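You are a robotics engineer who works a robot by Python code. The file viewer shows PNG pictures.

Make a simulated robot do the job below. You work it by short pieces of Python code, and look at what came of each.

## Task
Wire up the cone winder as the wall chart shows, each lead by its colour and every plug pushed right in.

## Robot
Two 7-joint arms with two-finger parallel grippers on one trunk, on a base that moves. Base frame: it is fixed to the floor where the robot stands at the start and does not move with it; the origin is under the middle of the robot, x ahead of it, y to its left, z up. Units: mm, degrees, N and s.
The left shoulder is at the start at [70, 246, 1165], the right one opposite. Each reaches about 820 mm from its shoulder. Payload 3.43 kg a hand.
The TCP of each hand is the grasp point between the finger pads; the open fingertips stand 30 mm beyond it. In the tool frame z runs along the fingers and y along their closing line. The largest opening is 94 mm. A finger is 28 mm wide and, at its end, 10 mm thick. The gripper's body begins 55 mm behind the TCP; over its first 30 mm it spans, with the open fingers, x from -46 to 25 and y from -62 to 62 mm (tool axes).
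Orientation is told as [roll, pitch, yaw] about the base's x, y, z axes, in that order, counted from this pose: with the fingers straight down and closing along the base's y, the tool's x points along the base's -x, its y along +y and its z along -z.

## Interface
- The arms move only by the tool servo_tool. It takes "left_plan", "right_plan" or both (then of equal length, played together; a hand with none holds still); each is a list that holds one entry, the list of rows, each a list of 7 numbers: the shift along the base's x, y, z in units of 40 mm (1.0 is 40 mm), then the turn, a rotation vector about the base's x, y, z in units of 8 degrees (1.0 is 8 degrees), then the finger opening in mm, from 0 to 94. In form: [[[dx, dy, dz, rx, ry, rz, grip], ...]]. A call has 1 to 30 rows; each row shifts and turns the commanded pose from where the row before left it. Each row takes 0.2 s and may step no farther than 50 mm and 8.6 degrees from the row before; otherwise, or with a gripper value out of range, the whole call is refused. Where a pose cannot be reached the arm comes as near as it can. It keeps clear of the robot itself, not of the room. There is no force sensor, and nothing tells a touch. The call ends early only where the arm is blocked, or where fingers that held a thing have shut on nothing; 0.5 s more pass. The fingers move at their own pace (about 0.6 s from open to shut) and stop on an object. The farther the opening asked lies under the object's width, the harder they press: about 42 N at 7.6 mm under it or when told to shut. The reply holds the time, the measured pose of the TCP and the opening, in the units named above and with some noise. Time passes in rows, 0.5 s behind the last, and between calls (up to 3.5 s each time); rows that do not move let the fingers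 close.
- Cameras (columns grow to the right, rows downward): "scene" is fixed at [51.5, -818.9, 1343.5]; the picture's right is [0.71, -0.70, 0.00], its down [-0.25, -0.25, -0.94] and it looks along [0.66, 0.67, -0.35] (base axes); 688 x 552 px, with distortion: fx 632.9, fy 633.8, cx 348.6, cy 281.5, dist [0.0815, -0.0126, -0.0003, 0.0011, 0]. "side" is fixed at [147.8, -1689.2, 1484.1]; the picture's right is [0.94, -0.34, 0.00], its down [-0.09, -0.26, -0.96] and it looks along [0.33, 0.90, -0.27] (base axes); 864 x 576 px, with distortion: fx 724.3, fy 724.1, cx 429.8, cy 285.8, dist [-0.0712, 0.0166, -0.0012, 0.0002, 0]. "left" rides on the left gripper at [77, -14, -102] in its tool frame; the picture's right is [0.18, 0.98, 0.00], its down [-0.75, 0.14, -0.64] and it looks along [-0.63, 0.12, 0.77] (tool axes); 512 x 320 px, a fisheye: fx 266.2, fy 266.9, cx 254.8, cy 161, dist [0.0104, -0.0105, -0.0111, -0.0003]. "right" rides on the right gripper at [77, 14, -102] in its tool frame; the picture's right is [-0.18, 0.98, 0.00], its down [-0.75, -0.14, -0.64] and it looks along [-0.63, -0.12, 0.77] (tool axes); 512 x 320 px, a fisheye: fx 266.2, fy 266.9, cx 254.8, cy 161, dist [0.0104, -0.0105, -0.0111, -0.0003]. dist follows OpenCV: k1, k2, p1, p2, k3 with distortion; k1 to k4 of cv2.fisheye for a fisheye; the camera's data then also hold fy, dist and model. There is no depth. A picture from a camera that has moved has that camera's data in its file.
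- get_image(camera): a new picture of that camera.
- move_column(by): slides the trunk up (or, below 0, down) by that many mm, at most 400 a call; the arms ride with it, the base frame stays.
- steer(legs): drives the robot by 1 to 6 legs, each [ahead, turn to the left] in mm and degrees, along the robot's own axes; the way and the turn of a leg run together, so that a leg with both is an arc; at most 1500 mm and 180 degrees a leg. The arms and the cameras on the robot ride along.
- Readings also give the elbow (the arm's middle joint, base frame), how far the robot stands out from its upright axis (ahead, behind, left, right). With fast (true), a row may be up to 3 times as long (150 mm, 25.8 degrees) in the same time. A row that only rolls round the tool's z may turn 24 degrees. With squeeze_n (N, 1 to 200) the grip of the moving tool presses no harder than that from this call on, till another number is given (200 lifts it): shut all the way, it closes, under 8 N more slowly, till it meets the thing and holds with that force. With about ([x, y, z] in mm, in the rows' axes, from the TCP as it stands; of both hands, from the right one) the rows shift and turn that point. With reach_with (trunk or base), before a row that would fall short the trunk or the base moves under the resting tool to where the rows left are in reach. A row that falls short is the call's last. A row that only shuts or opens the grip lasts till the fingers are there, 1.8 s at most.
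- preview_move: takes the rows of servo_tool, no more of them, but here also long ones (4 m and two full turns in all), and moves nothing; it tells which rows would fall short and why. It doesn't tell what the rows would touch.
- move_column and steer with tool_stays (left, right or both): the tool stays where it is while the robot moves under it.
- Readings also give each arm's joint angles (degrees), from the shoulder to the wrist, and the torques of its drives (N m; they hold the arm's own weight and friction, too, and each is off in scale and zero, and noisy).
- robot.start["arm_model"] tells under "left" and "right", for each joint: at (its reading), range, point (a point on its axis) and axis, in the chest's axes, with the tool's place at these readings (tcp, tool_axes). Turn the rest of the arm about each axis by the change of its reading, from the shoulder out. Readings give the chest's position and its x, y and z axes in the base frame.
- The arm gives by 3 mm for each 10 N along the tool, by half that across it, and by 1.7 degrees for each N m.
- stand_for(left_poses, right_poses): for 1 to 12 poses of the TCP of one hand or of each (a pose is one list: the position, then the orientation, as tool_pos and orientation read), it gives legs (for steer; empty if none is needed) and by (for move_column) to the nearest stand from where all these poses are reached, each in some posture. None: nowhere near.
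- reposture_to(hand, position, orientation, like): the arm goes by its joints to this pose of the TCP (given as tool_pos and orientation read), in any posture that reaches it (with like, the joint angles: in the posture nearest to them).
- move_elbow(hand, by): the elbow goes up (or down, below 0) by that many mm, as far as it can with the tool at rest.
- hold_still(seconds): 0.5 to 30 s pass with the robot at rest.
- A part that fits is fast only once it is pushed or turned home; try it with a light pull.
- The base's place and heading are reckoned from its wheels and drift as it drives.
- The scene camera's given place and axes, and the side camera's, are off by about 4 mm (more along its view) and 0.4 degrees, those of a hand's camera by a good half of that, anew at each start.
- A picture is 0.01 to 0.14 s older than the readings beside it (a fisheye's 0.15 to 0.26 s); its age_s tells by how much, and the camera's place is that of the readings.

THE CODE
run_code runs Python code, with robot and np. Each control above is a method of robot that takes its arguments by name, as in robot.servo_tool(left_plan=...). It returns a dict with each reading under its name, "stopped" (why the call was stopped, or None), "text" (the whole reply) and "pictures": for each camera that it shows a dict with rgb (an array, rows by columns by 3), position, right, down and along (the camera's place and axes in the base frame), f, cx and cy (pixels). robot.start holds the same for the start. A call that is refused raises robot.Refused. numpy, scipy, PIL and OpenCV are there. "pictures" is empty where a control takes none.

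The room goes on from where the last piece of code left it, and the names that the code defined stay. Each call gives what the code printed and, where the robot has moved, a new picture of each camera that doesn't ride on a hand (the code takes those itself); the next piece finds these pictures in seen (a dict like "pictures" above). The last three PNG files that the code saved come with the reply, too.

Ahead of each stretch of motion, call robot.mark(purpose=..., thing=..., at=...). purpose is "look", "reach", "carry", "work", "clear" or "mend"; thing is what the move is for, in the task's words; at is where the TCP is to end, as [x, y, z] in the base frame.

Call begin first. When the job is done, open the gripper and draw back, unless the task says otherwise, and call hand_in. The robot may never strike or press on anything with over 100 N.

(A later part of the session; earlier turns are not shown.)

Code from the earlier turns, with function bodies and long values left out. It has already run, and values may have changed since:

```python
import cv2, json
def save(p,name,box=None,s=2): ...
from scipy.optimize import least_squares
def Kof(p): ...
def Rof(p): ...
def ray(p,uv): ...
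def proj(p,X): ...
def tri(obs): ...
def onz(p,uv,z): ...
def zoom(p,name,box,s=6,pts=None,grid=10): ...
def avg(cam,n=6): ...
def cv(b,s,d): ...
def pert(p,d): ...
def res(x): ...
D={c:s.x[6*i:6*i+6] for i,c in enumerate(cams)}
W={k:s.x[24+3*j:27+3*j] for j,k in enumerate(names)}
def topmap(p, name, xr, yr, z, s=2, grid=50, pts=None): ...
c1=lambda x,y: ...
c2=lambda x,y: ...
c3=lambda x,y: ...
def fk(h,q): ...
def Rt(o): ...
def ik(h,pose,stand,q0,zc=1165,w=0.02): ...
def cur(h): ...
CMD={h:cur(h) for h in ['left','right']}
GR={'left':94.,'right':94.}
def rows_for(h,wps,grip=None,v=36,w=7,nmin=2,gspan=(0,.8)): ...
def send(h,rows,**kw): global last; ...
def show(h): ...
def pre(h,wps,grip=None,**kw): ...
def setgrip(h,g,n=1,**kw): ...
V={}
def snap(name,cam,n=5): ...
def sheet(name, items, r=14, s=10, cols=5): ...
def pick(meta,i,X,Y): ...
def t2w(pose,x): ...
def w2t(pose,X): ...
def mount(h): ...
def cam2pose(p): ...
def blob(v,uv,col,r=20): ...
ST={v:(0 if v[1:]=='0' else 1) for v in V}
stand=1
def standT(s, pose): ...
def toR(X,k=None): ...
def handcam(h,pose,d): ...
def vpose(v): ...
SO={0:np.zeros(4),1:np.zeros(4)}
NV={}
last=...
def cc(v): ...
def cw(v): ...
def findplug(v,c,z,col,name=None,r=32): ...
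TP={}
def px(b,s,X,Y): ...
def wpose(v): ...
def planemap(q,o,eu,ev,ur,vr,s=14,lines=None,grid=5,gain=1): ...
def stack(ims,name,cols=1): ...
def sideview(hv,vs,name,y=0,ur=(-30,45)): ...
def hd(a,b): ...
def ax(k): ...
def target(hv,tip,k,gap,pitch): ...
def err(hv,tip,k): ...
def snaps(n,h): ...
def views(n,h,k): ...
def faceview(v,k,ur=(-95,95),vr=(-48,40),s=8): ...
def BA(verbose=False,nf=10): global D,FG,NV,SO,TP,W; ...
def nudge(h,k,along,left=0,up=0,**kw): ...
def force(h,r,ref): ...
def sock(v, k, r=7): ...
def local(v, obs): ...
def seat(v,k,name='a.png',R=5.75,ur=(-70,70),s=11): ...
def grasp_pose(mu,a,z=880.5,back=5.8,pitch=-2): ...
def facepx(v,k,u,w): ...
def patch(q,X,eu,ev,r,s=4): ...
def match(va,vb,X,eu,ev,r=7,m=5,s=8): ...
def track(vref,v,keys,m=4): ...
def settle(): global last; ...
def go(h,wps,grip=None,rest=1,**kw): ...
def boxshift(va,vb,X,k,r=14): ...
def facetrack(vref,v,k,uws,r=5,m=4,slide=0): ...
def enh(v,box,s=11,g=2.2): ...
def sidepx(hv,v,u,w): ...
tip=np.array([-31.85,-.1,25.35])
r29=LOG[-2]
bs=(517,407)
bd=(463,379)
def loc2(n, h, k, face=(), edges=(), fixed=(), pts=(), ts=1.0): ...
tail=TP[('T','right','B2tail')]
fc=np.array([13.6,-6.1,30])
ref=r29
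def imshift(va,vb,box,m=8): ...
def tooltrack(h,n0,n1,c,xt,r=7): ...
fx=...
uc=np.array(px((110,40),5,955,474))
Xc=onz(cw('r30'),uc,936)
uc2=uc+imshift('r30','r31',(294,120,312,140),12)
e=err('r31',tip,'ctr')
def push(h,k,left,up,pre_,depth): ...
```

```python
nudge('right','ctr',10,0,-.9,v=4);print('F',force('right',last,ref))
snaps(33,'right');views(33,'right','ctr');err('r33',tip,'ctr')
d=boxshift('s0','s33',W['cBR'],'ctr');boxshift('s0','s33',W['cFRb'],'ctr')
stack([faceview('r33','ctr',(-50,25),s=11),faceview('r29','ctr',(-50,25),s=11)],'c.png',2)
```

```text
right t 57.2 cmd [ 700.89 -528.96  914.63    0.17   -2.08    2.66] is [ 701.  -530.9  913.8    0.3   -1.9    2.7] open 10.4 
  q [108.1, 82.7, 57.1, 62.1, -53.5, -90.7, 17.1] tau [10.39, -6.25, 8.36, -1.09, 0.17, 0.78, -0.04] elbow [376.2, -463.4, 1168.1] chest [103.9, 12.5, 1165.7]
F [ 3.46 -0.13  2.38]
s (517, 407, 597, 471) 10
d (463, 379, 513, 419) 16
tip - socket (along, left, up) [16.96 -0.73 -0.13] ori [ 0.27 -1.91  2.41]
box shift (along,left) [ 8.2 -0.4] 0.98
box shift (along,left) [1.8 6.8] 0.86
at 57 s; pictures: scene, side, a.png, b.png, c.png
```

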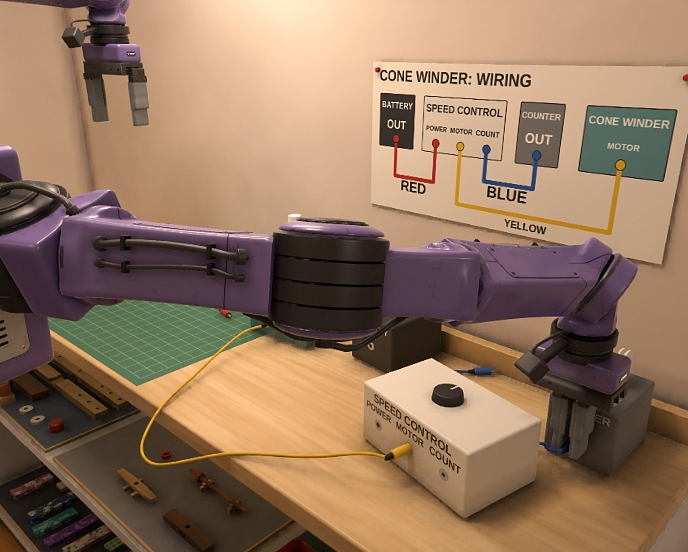

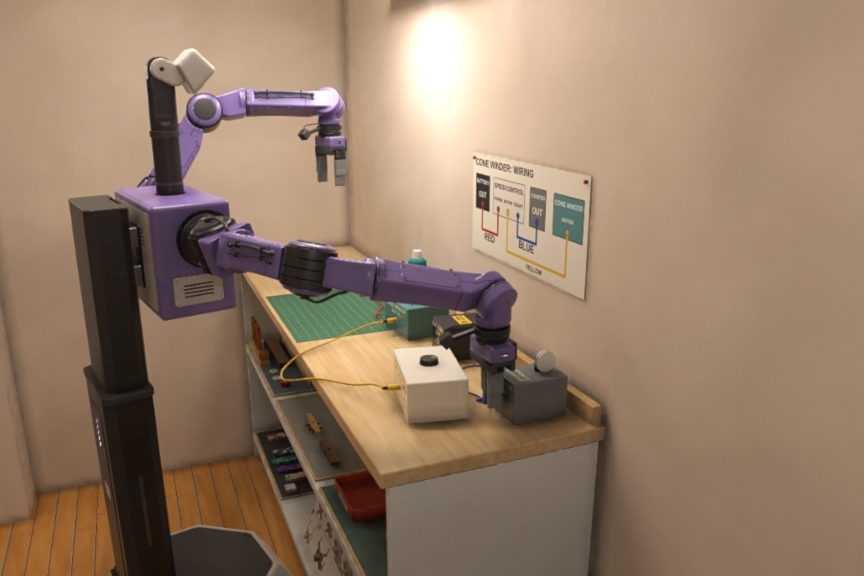

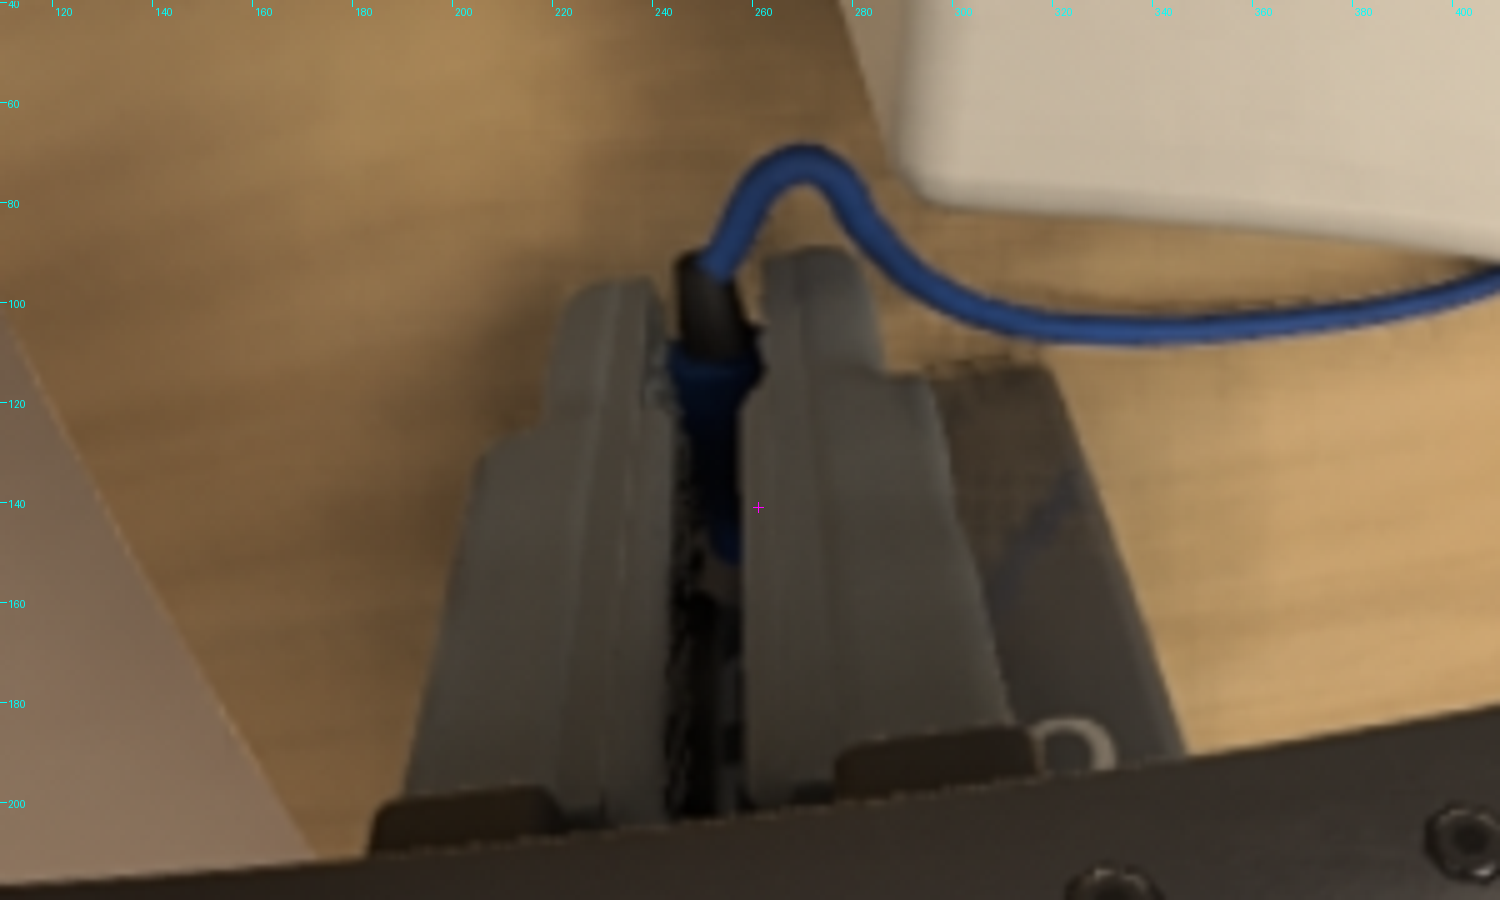

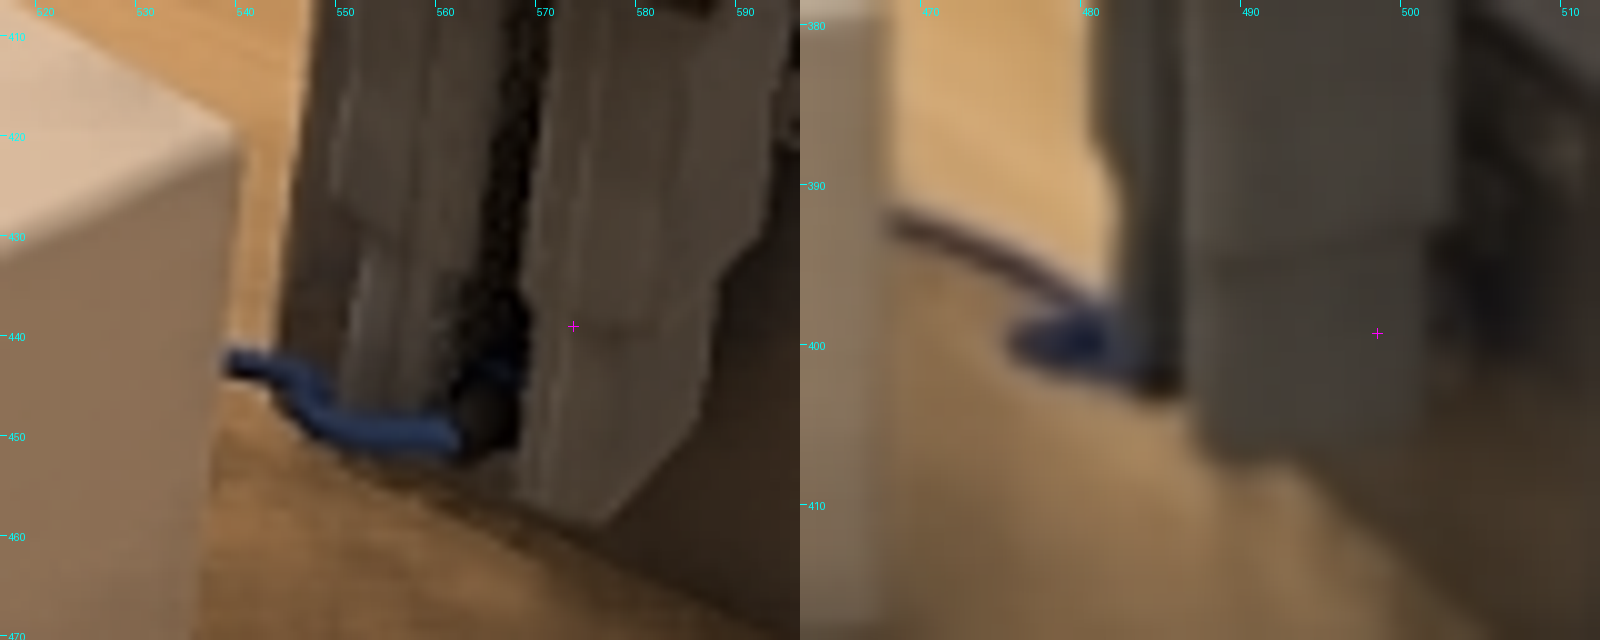

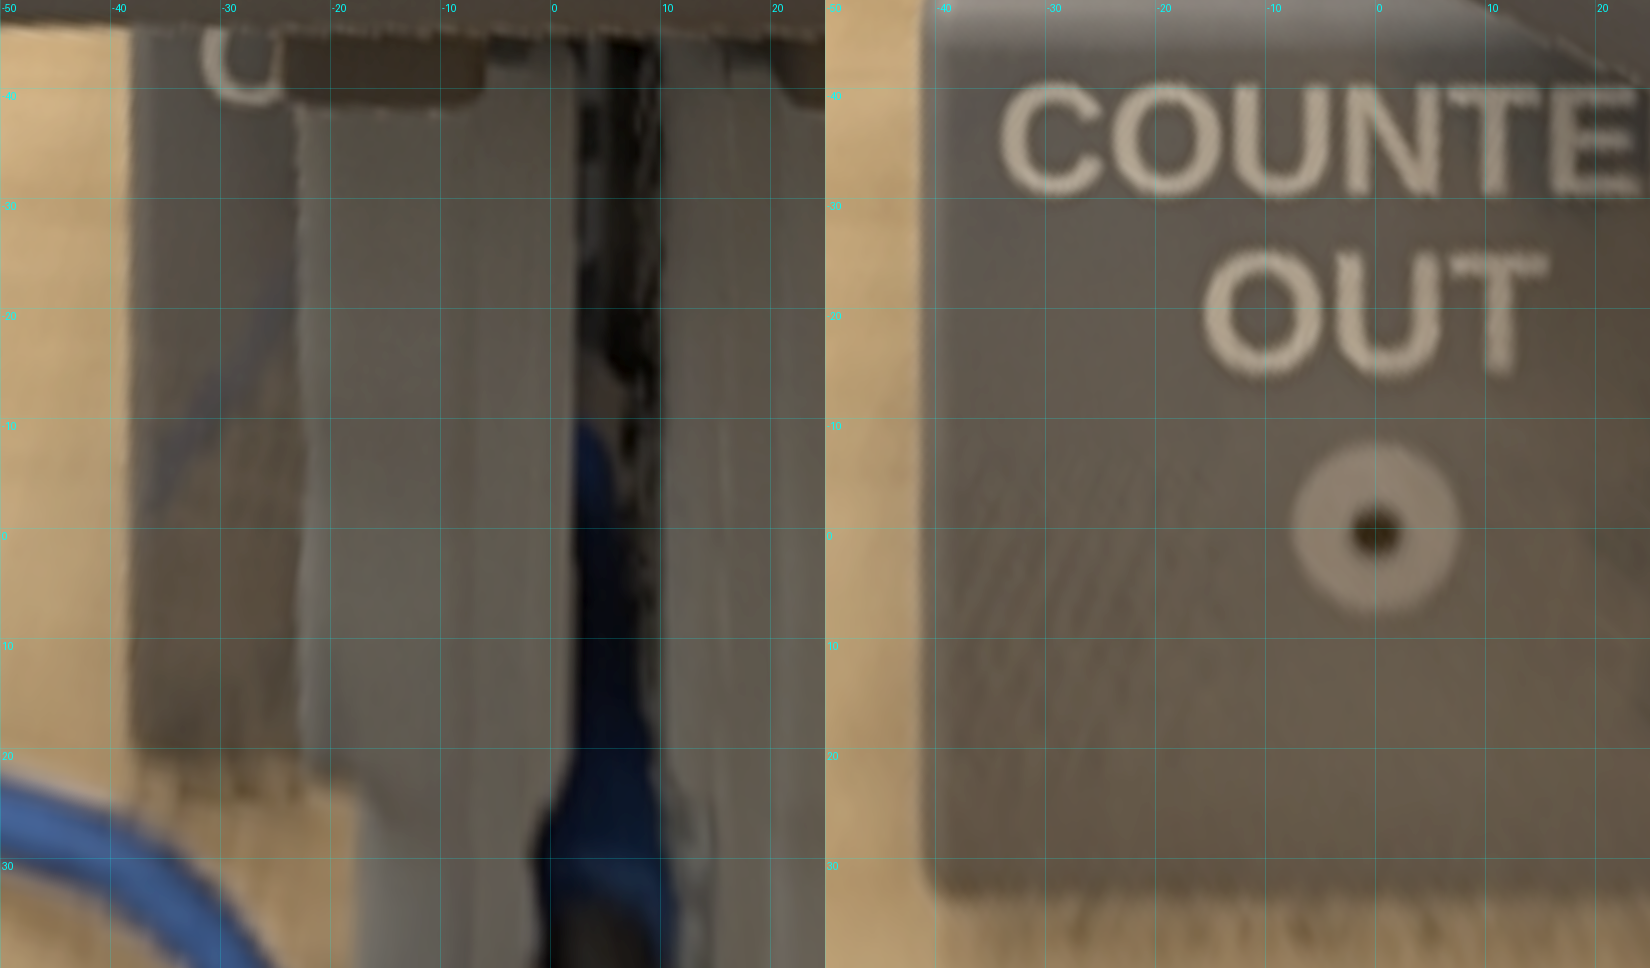

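```python
for uv in [(1255,65),(975,360),(860,480),(725,605)]: print(onz(cw('r26'),(uv[0]/3,uv[1]/3),850.3))
print(onz(cw('s0'),c3(700,385),850.3),onz(cw('s0'),c3(1300,612),850.3),onz(cw('d0'),c2(1412,928),850.3))
print(W['cBR']+ax('ctr')[0]*8.2)
print(robot.preview_move(right_plan=[[list(map(float,np.r_[ax('ctr')[0]*32/40,0,0,0,0]))]])['text'])
```

```text
[ 849.61 -233.22  850.3 ]
[ 856.48 -345.4   850.3 ]
[ 860.7 -398.6  850.3]
[ 862.85 -473.27  850.3 ]
[ 854.1  -350.96  850.3 ] [ 865.53 -573.64  850.3 ] [ 868.39 -625.46  850.3 ]
[ 842.27 -568.83  935.13]
every row is in reach
at 57 s; pictures: scene, side
```

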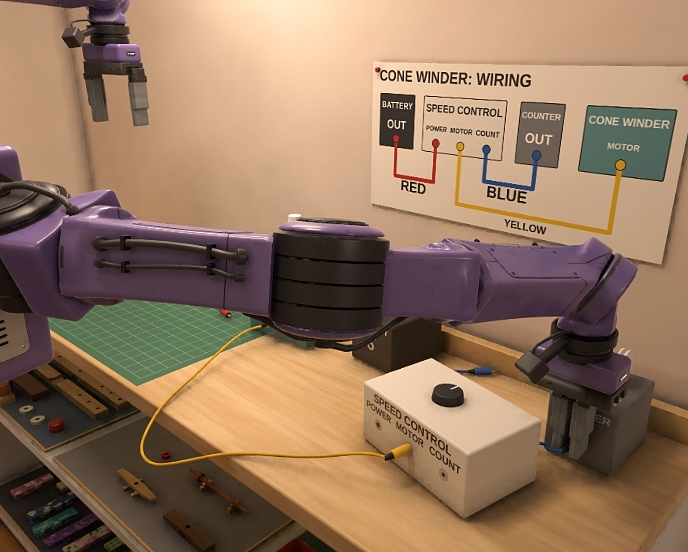

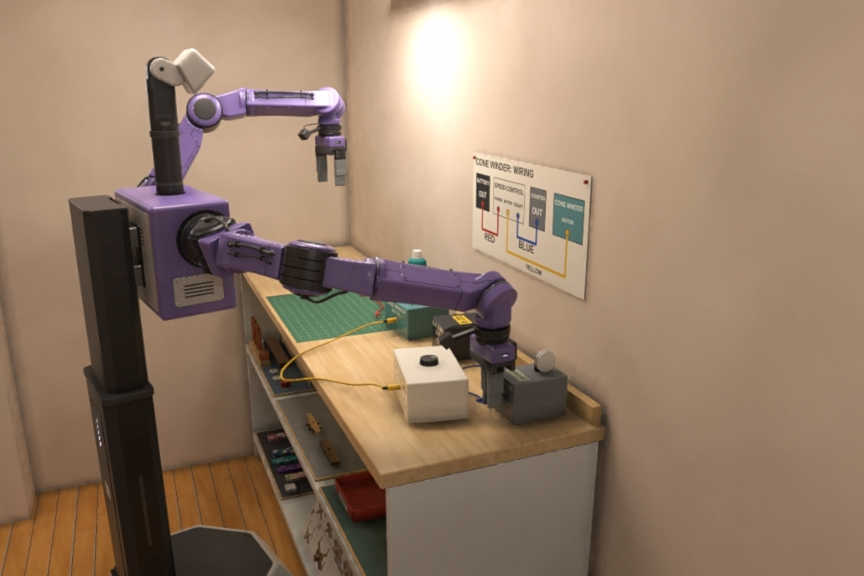

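```python
robot.mark(purpose='work',thing='blue plug into the counter OUT socket',at=[728,-530,914])
nudge('right','ctr',30,0,-.3,v=6);print('F',force('right',last,ref))
snaps(34,'right');err('r34',tip,'ctr')
def boxshift(va,vb,X,k,r=14,m=10):
    a,b,d,mx=match(va,vb,X,ax(k)[0],ax(k)[1],r=r,m=m,s=5);print('box shift (along,left)',d,round(mx,2));return d
d=boxshift('s0','s34',W['cBR'],'ctr',m=38)
views(34,'right','ctr')
```

```text
right t 59.0 cmd [ 730.87 -527.7   914.33    0.17   -2.08    2.66] is [ 727.3 -528.   914.1    0.    -1.5    2.9] open 10.4 
  q [101.2, 74.7, 60.2, 51.4, -48.4, -90.5, 13.4] tau [14.06, -6.41, 8.86, -1.84, 0.25, 2.11, 0.08] elbow [411.3, -440.9, 1167.8] chest [102.1, 13.7, 1164.2]
F [10.69 -2.18  3.21]
tip - socket (along, left, up) [43.16  0.65  0.05] ori [ 0.07 -1.48  2.51]
box shift (along,left) [28.8  0. ] 0.93
s (517, 407, 597, 471) 10
d (463, 379, 513, 419) 16
at 59 s; pictures: scene, side, a.png, b.png
```

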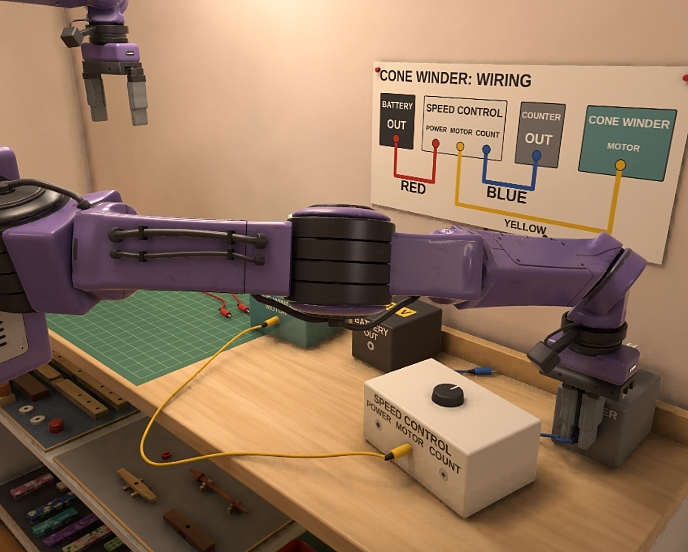

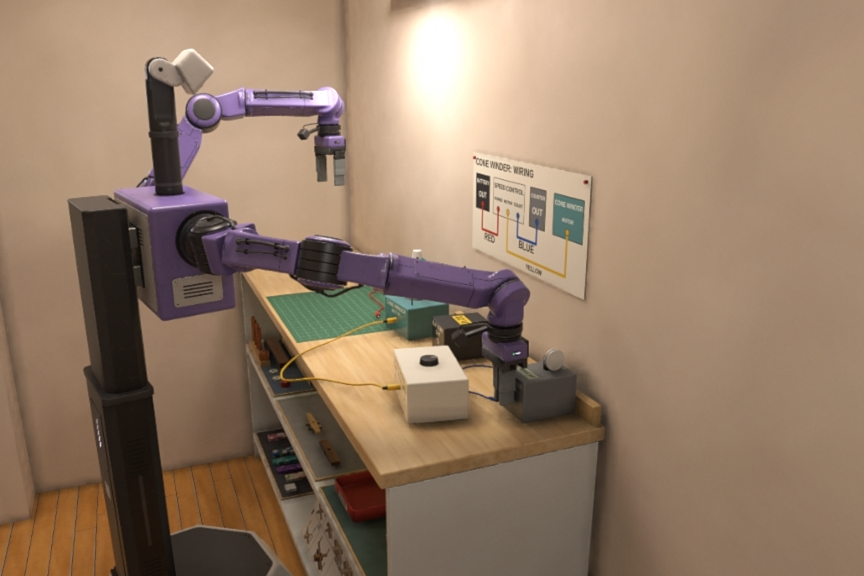

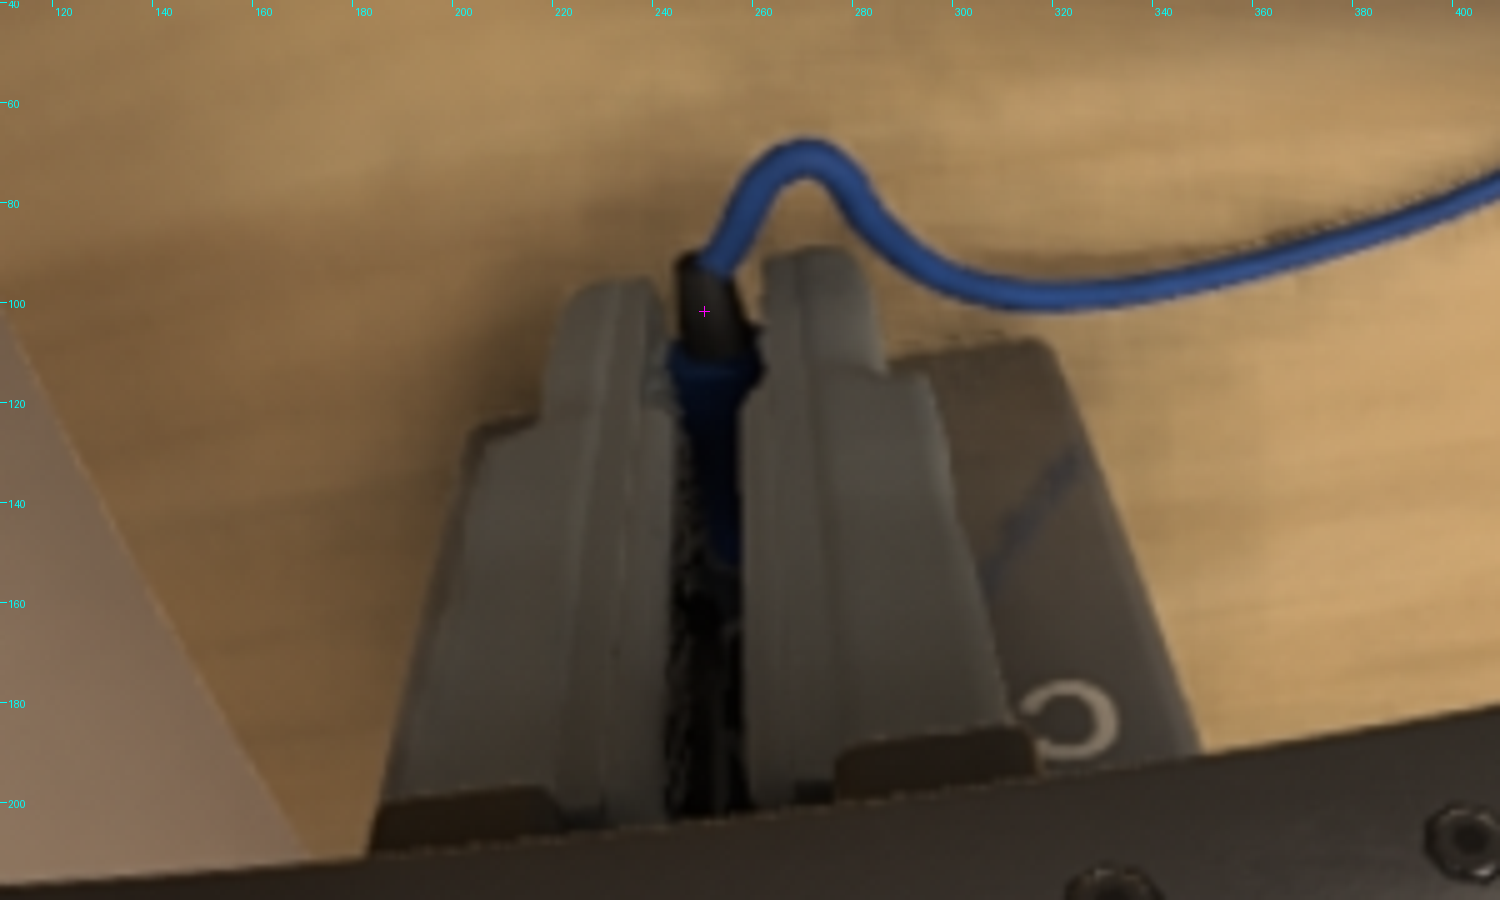

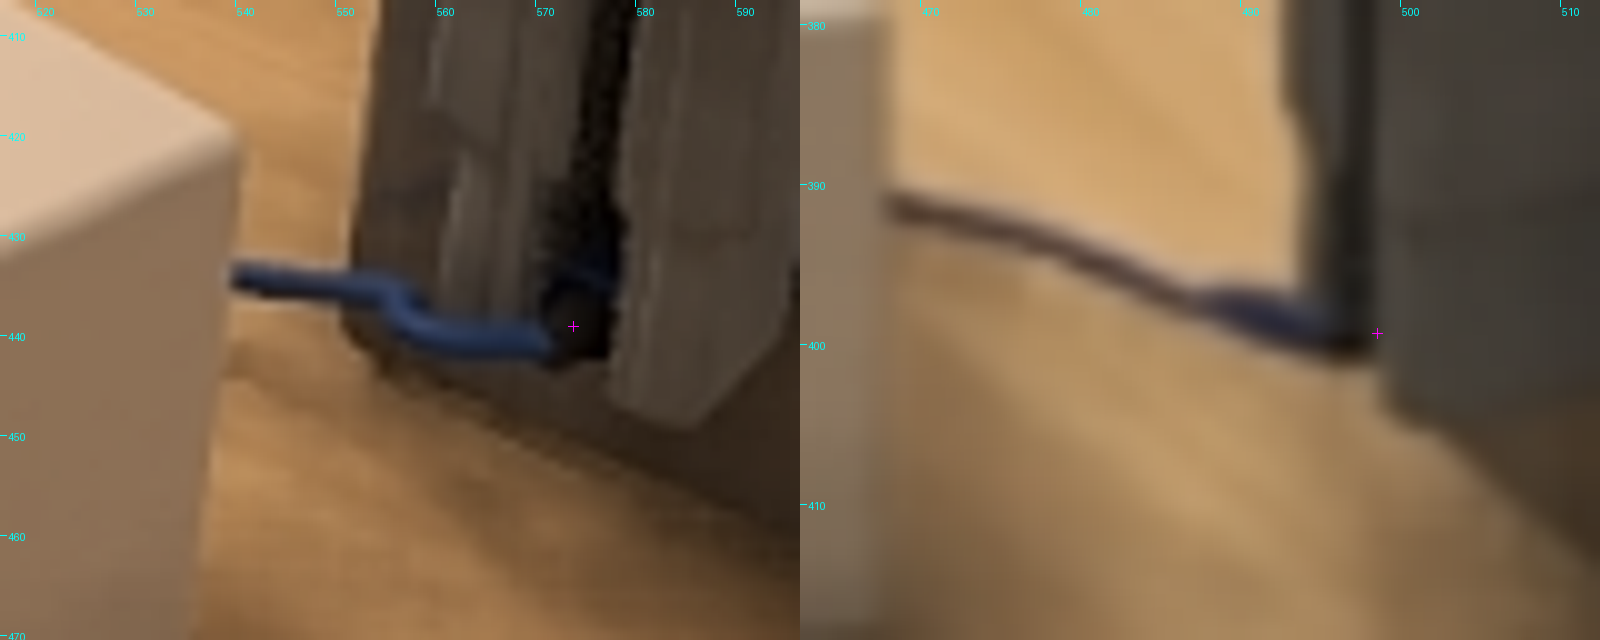

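```python
nudge('right','ctr',3,0,0,v=4);print('F',force('right',last,ref));snap('r35','right');dd=imshift('r34','r35',(316,173,337,191))
robot.mark(purpose='work',thing='light pull on the blue plug in the counter',at=[727,-528,914])
nudge('right','ctr',-9.5,0,-.3,v=6);print('F',force('right',last,ref));snaps(36,'right');dd=imshift('r34','r36',(316,173,337,191));imshift('r34','r36',(305,103,326,118))
```

```text
right t 59.9 cmd [ 733.86 -527.58  914.33    0.17   -2.08    2.66] is [ 727.4 -528.1  914.2    0.2   -1.2    2.8] open 10.4 
  q [100.7, 74.0, 60.1, 50.2, -47.6, -90.7, 13.0] tau [15.76, -8.09, 10.21, -2.67, 0.21, 3.21, 0.1] elbow [408.6, -440.1, 1169.1] chest [101.5, 13.8, 1164.3]
F [17.22 -3.96  3.71]
shift px r34 r35 [ 0.12 -0.25] 0.99
right t 61.1 cmd [ 724.37 -527.97  914.03    0.17   -2.08    2.66] is [ 727.  -527.9  913.8    0.    -2.1    2.6] open 10.4 
  q [102.4, 76.4, 60.0, 53.7, -49.8, -89.8, 14.3] tau [10.07, -3.77, 6.6, -0.24, 0.45, 0.18, -0.13] elbow [399.1, -444.9, 1170.4] chest [104.9, 13.1, 1165.6]
F [-0.84  1.44  1.5 ]
shift px r34 r36 [-0.25  0.62] 0.99
shift px r34 r36 [ 0.25 -0.12] 0.99
at 61 s; pictures: scene, side
```

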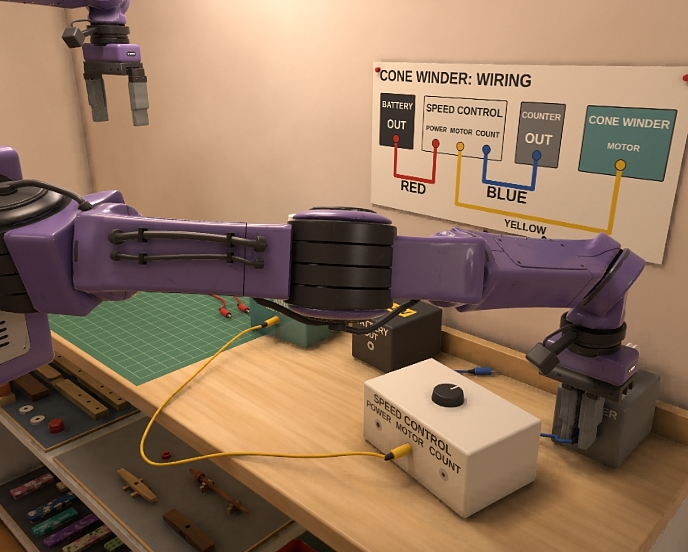

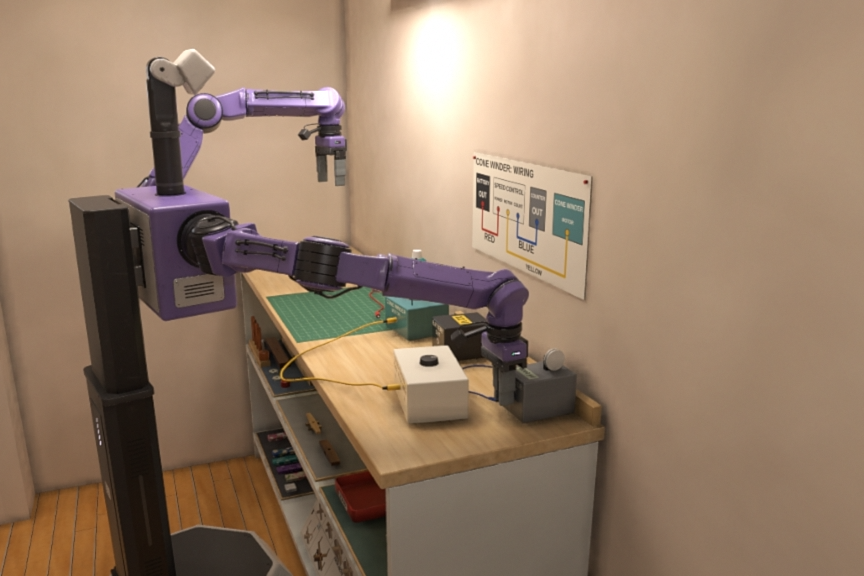

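```python
robot.mark(purpose='clear',thing='blue plug in the counter',at=[720,-528,975])
setgrip('right',26,2)
snaps(37,'right');enh('r37',(225,82,295,182),9,2.8).save('a.png')
b=blob('s37',(483,371),'B',16);X=toR(onz(cw('s37'),b,856));print(b,X)
topmap(cw('s37'),'b.png',(750,900),(-420,-260),856,5,grid=20);zoom(V['r37'],'c.png',(256,0,512,220),4,grid=20)
```

```text
right t 61.9 cmd [ 724.37 -527.97  914.03    0.17   -2.08    2.66] is [ 726.6 -529.1  913.     0.1   -2.1    2.6] open 26.6 
  q [102.4, 76.4, 59.9, 53.8, -49.8, -89.7, 14.2] tau [9.94, -4.0, 6.27, -1.85, 0.15, 0.04, -0.06] elbow [400.0, -446.8, 1169.7] chest [105.0, 13.5, 1165.6]
(np.float64(482.4610185690879), np.float64(370.31560622610596)) [ 837.16 -318.42  855.94]
at 62 s; pictures: scene, side, a.png, b.png, c.png
```

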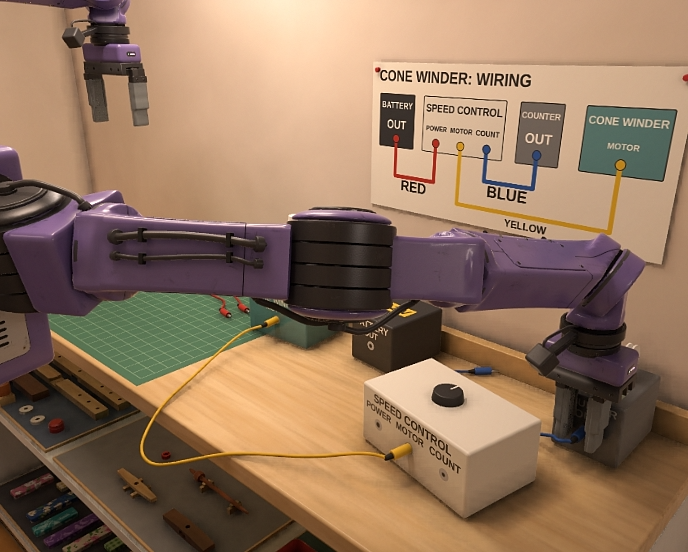

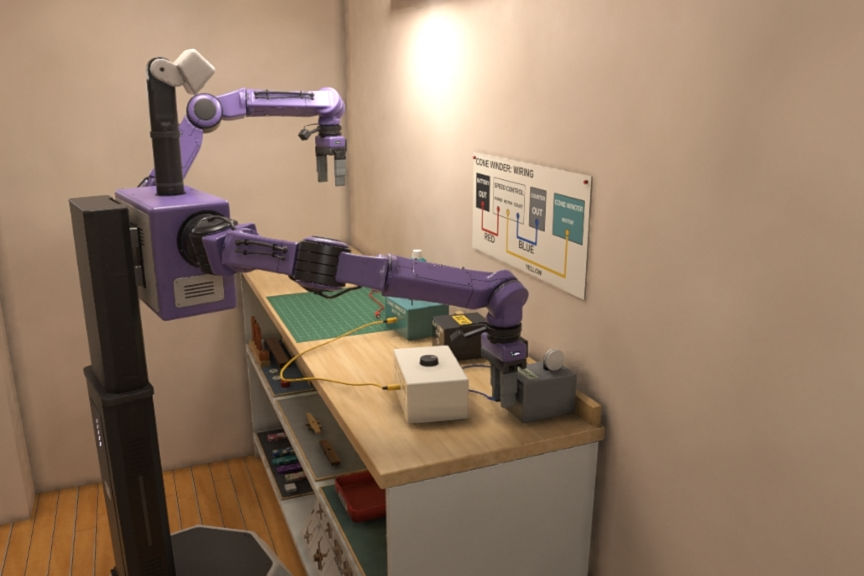

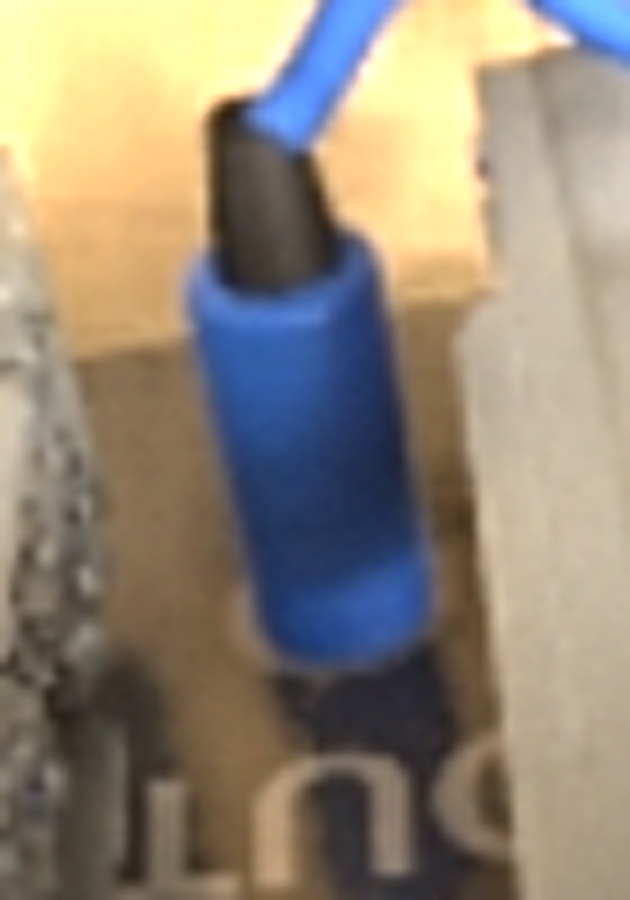

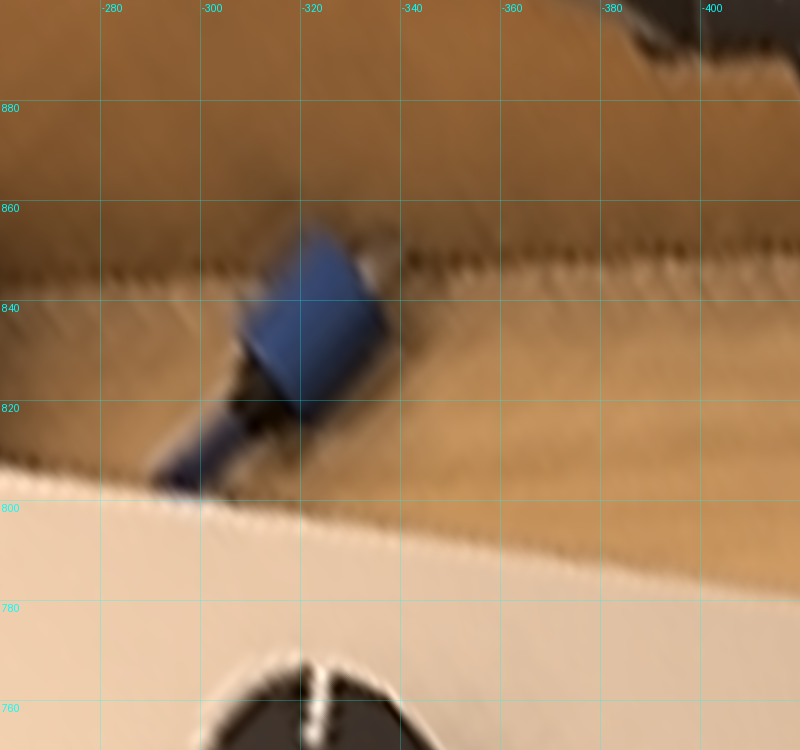

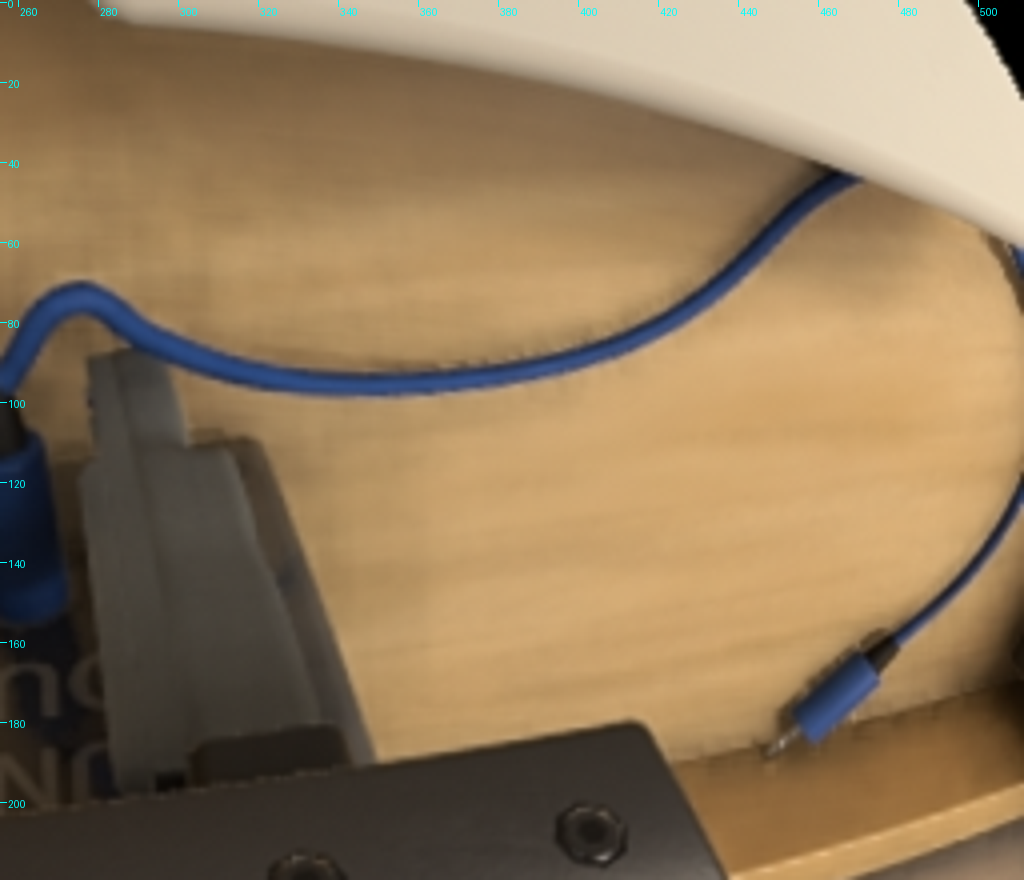

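```python
w1=[[719,-528,950,0,-2.3,2],[735,-470,982,0,-3,-10],[780,-345,968,0,-5,-33],[812,-300,932,0,-5,-40]]
pre('right',w1+[[826,-311,881,0,-5,-40]],22)
robot.mark(purpose='reach',thing='blue lead, second plug',at=[826,-311,881])
go('right',w1,22,v=30)
snaps(38,'right');zoom(V['r38'],'a.png',(0,0,512,320),3,grid=20)
mu,a=findplug('r38',(836,-317),855.3,'B','b.png')
zoom(V['d38'],'c.png',(430,220,570,390),6)
```

```text
13 every row is in reach
right t 64.9 cmd [ 812. -300.  932.    0.   -5.  -40.] is [ 813.9 -302.2  930.8   -0.2   -5.   -39.9] open 23.3 
  q [103.1, 52.3, 57.6, 58.7, -50.3, -87.2, 83.7] tau [15.46, -2.19, 6.31, -2.74, 0.03, -0.04, -0.03] elbow [481.9, -360.5, 1196.9] chest [105.0, 14.2, 1164.3]
plug [ 836.03 -313.58] heading -41.262276808042046 len 29.980432305395183 wid 11.789575939317032
at 65 s; pictures: scene, side, a.png, b.png, c.png
```

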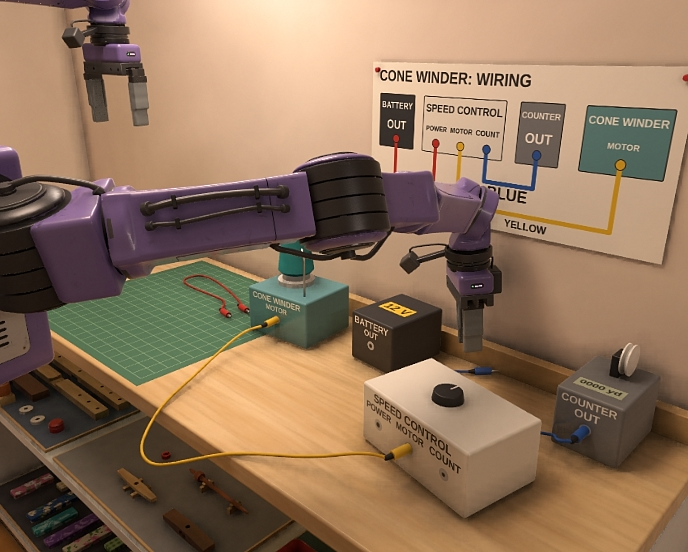

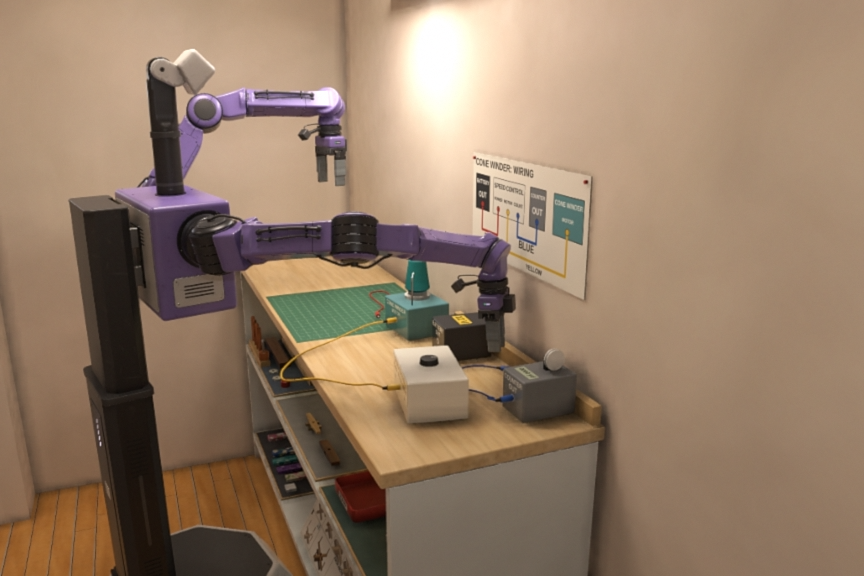

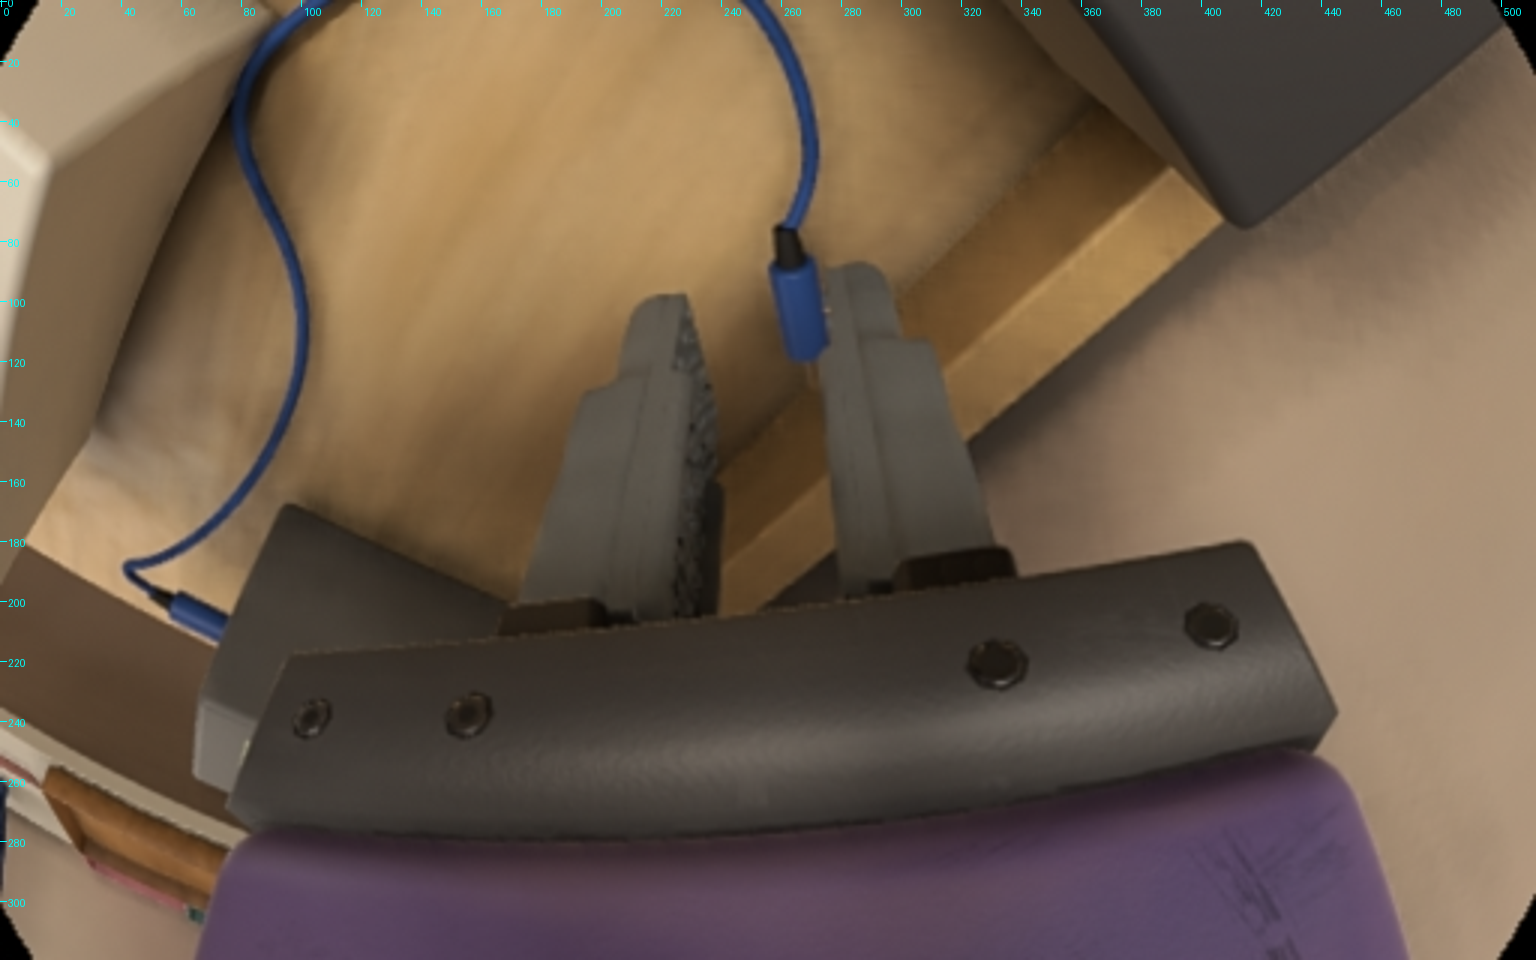

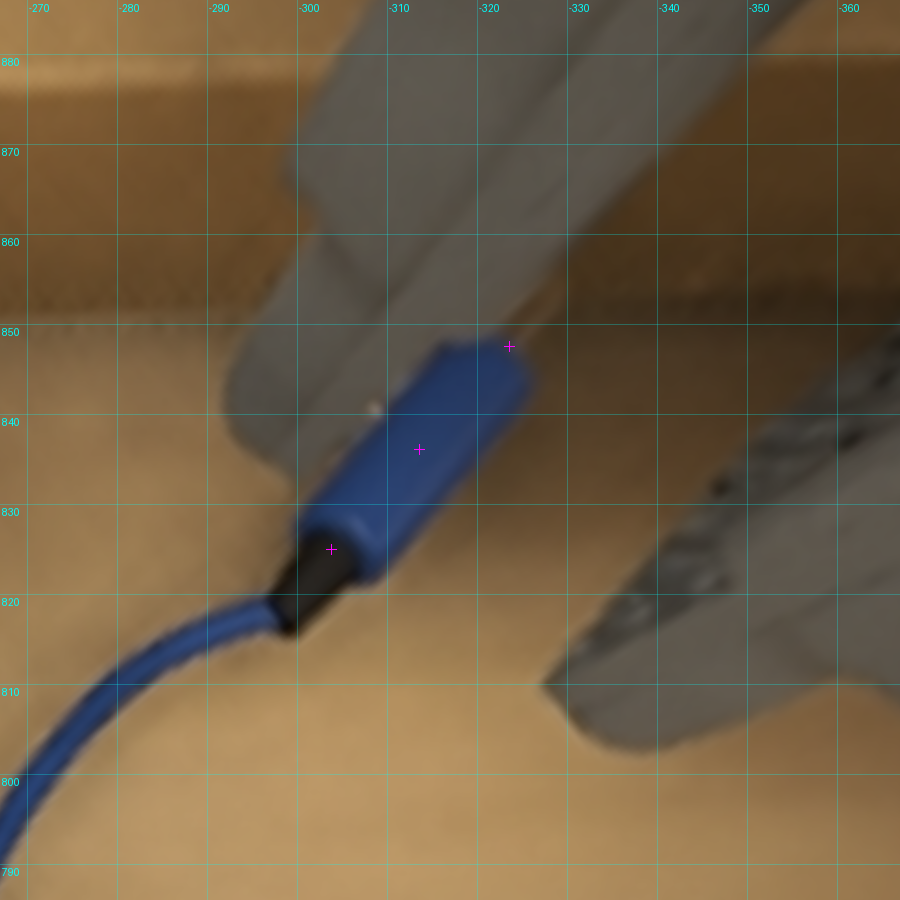

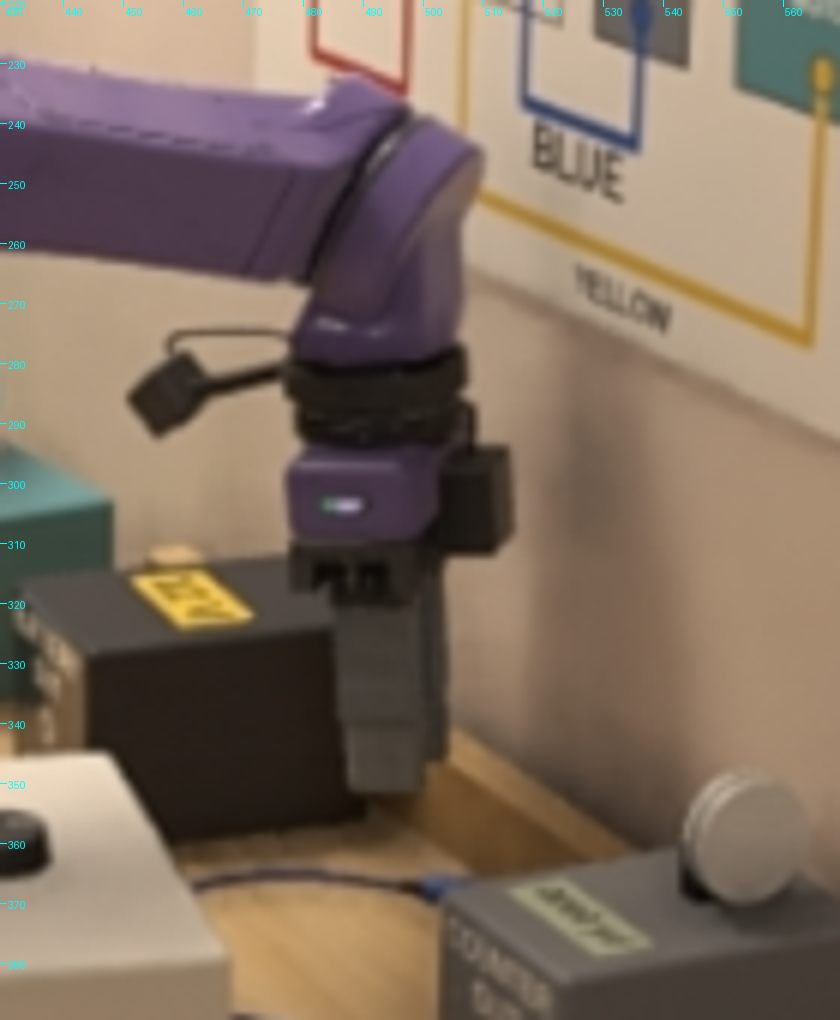

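```python
ps=wpose('r38')
for uv in [(515,306),(512,311)]:
    o,d=ray(cw('d38'),uv);ot=w2t(ps,o);dt=d@Rt(ps[3:]);print(ot+dt*(-46-ot[0])/dt[0])
o,d=ray(cw('s38'),(502.5,285));ot=w2t(ps,o);dt=d@Rt(ps[3:]);print(ot+dt*(-46-ot[0])/dt[0])
dv=np.array([np.cos(np.radians(a)),np.sin(np.radians(a))]);lv=np.array([-dv[1],dv[0]])
g=np.r_[mu-(10.5+2.4)*dv-2.2*lv,880.8,0,-5.5,a];print(g)
for n,x in dict(tipc=[-14,20,30],upper=[-14,26,0],rail=[-25,47,-57],purple=[-27,51,-72],box=[-46,28,-62],box2=[-46,40,-62],wrist=[-40,35,-190],rear=[25,47,-57]).items(): print(n,t2w(g,x))
zoom(V['s38'],'a.png',(420,230,520,360),7)
```

```text
[-46.     9.24 -67.96]
[-46.   -19.11 -64.88]
[-46.   -18.65 -74.08]
[ 824.88 -306.73  880.8     0.     -5.5   -41.26]
tipc [ 850.71 -302.78  852.28]
upper [ 852.51 -296.37  882.14]
rail [ 870.48 -284.2   939.93]
purple [ 873.53 -281.56  955.06]
box [ 873.3  -311.96  946.92]
box2 [ 881.22 -302.94  946.92]
wrist [ 864.21 -294.67 1073.76]
rear [ 833.07 -251.38  935.14]
at 65 s; pictures: a.png
```

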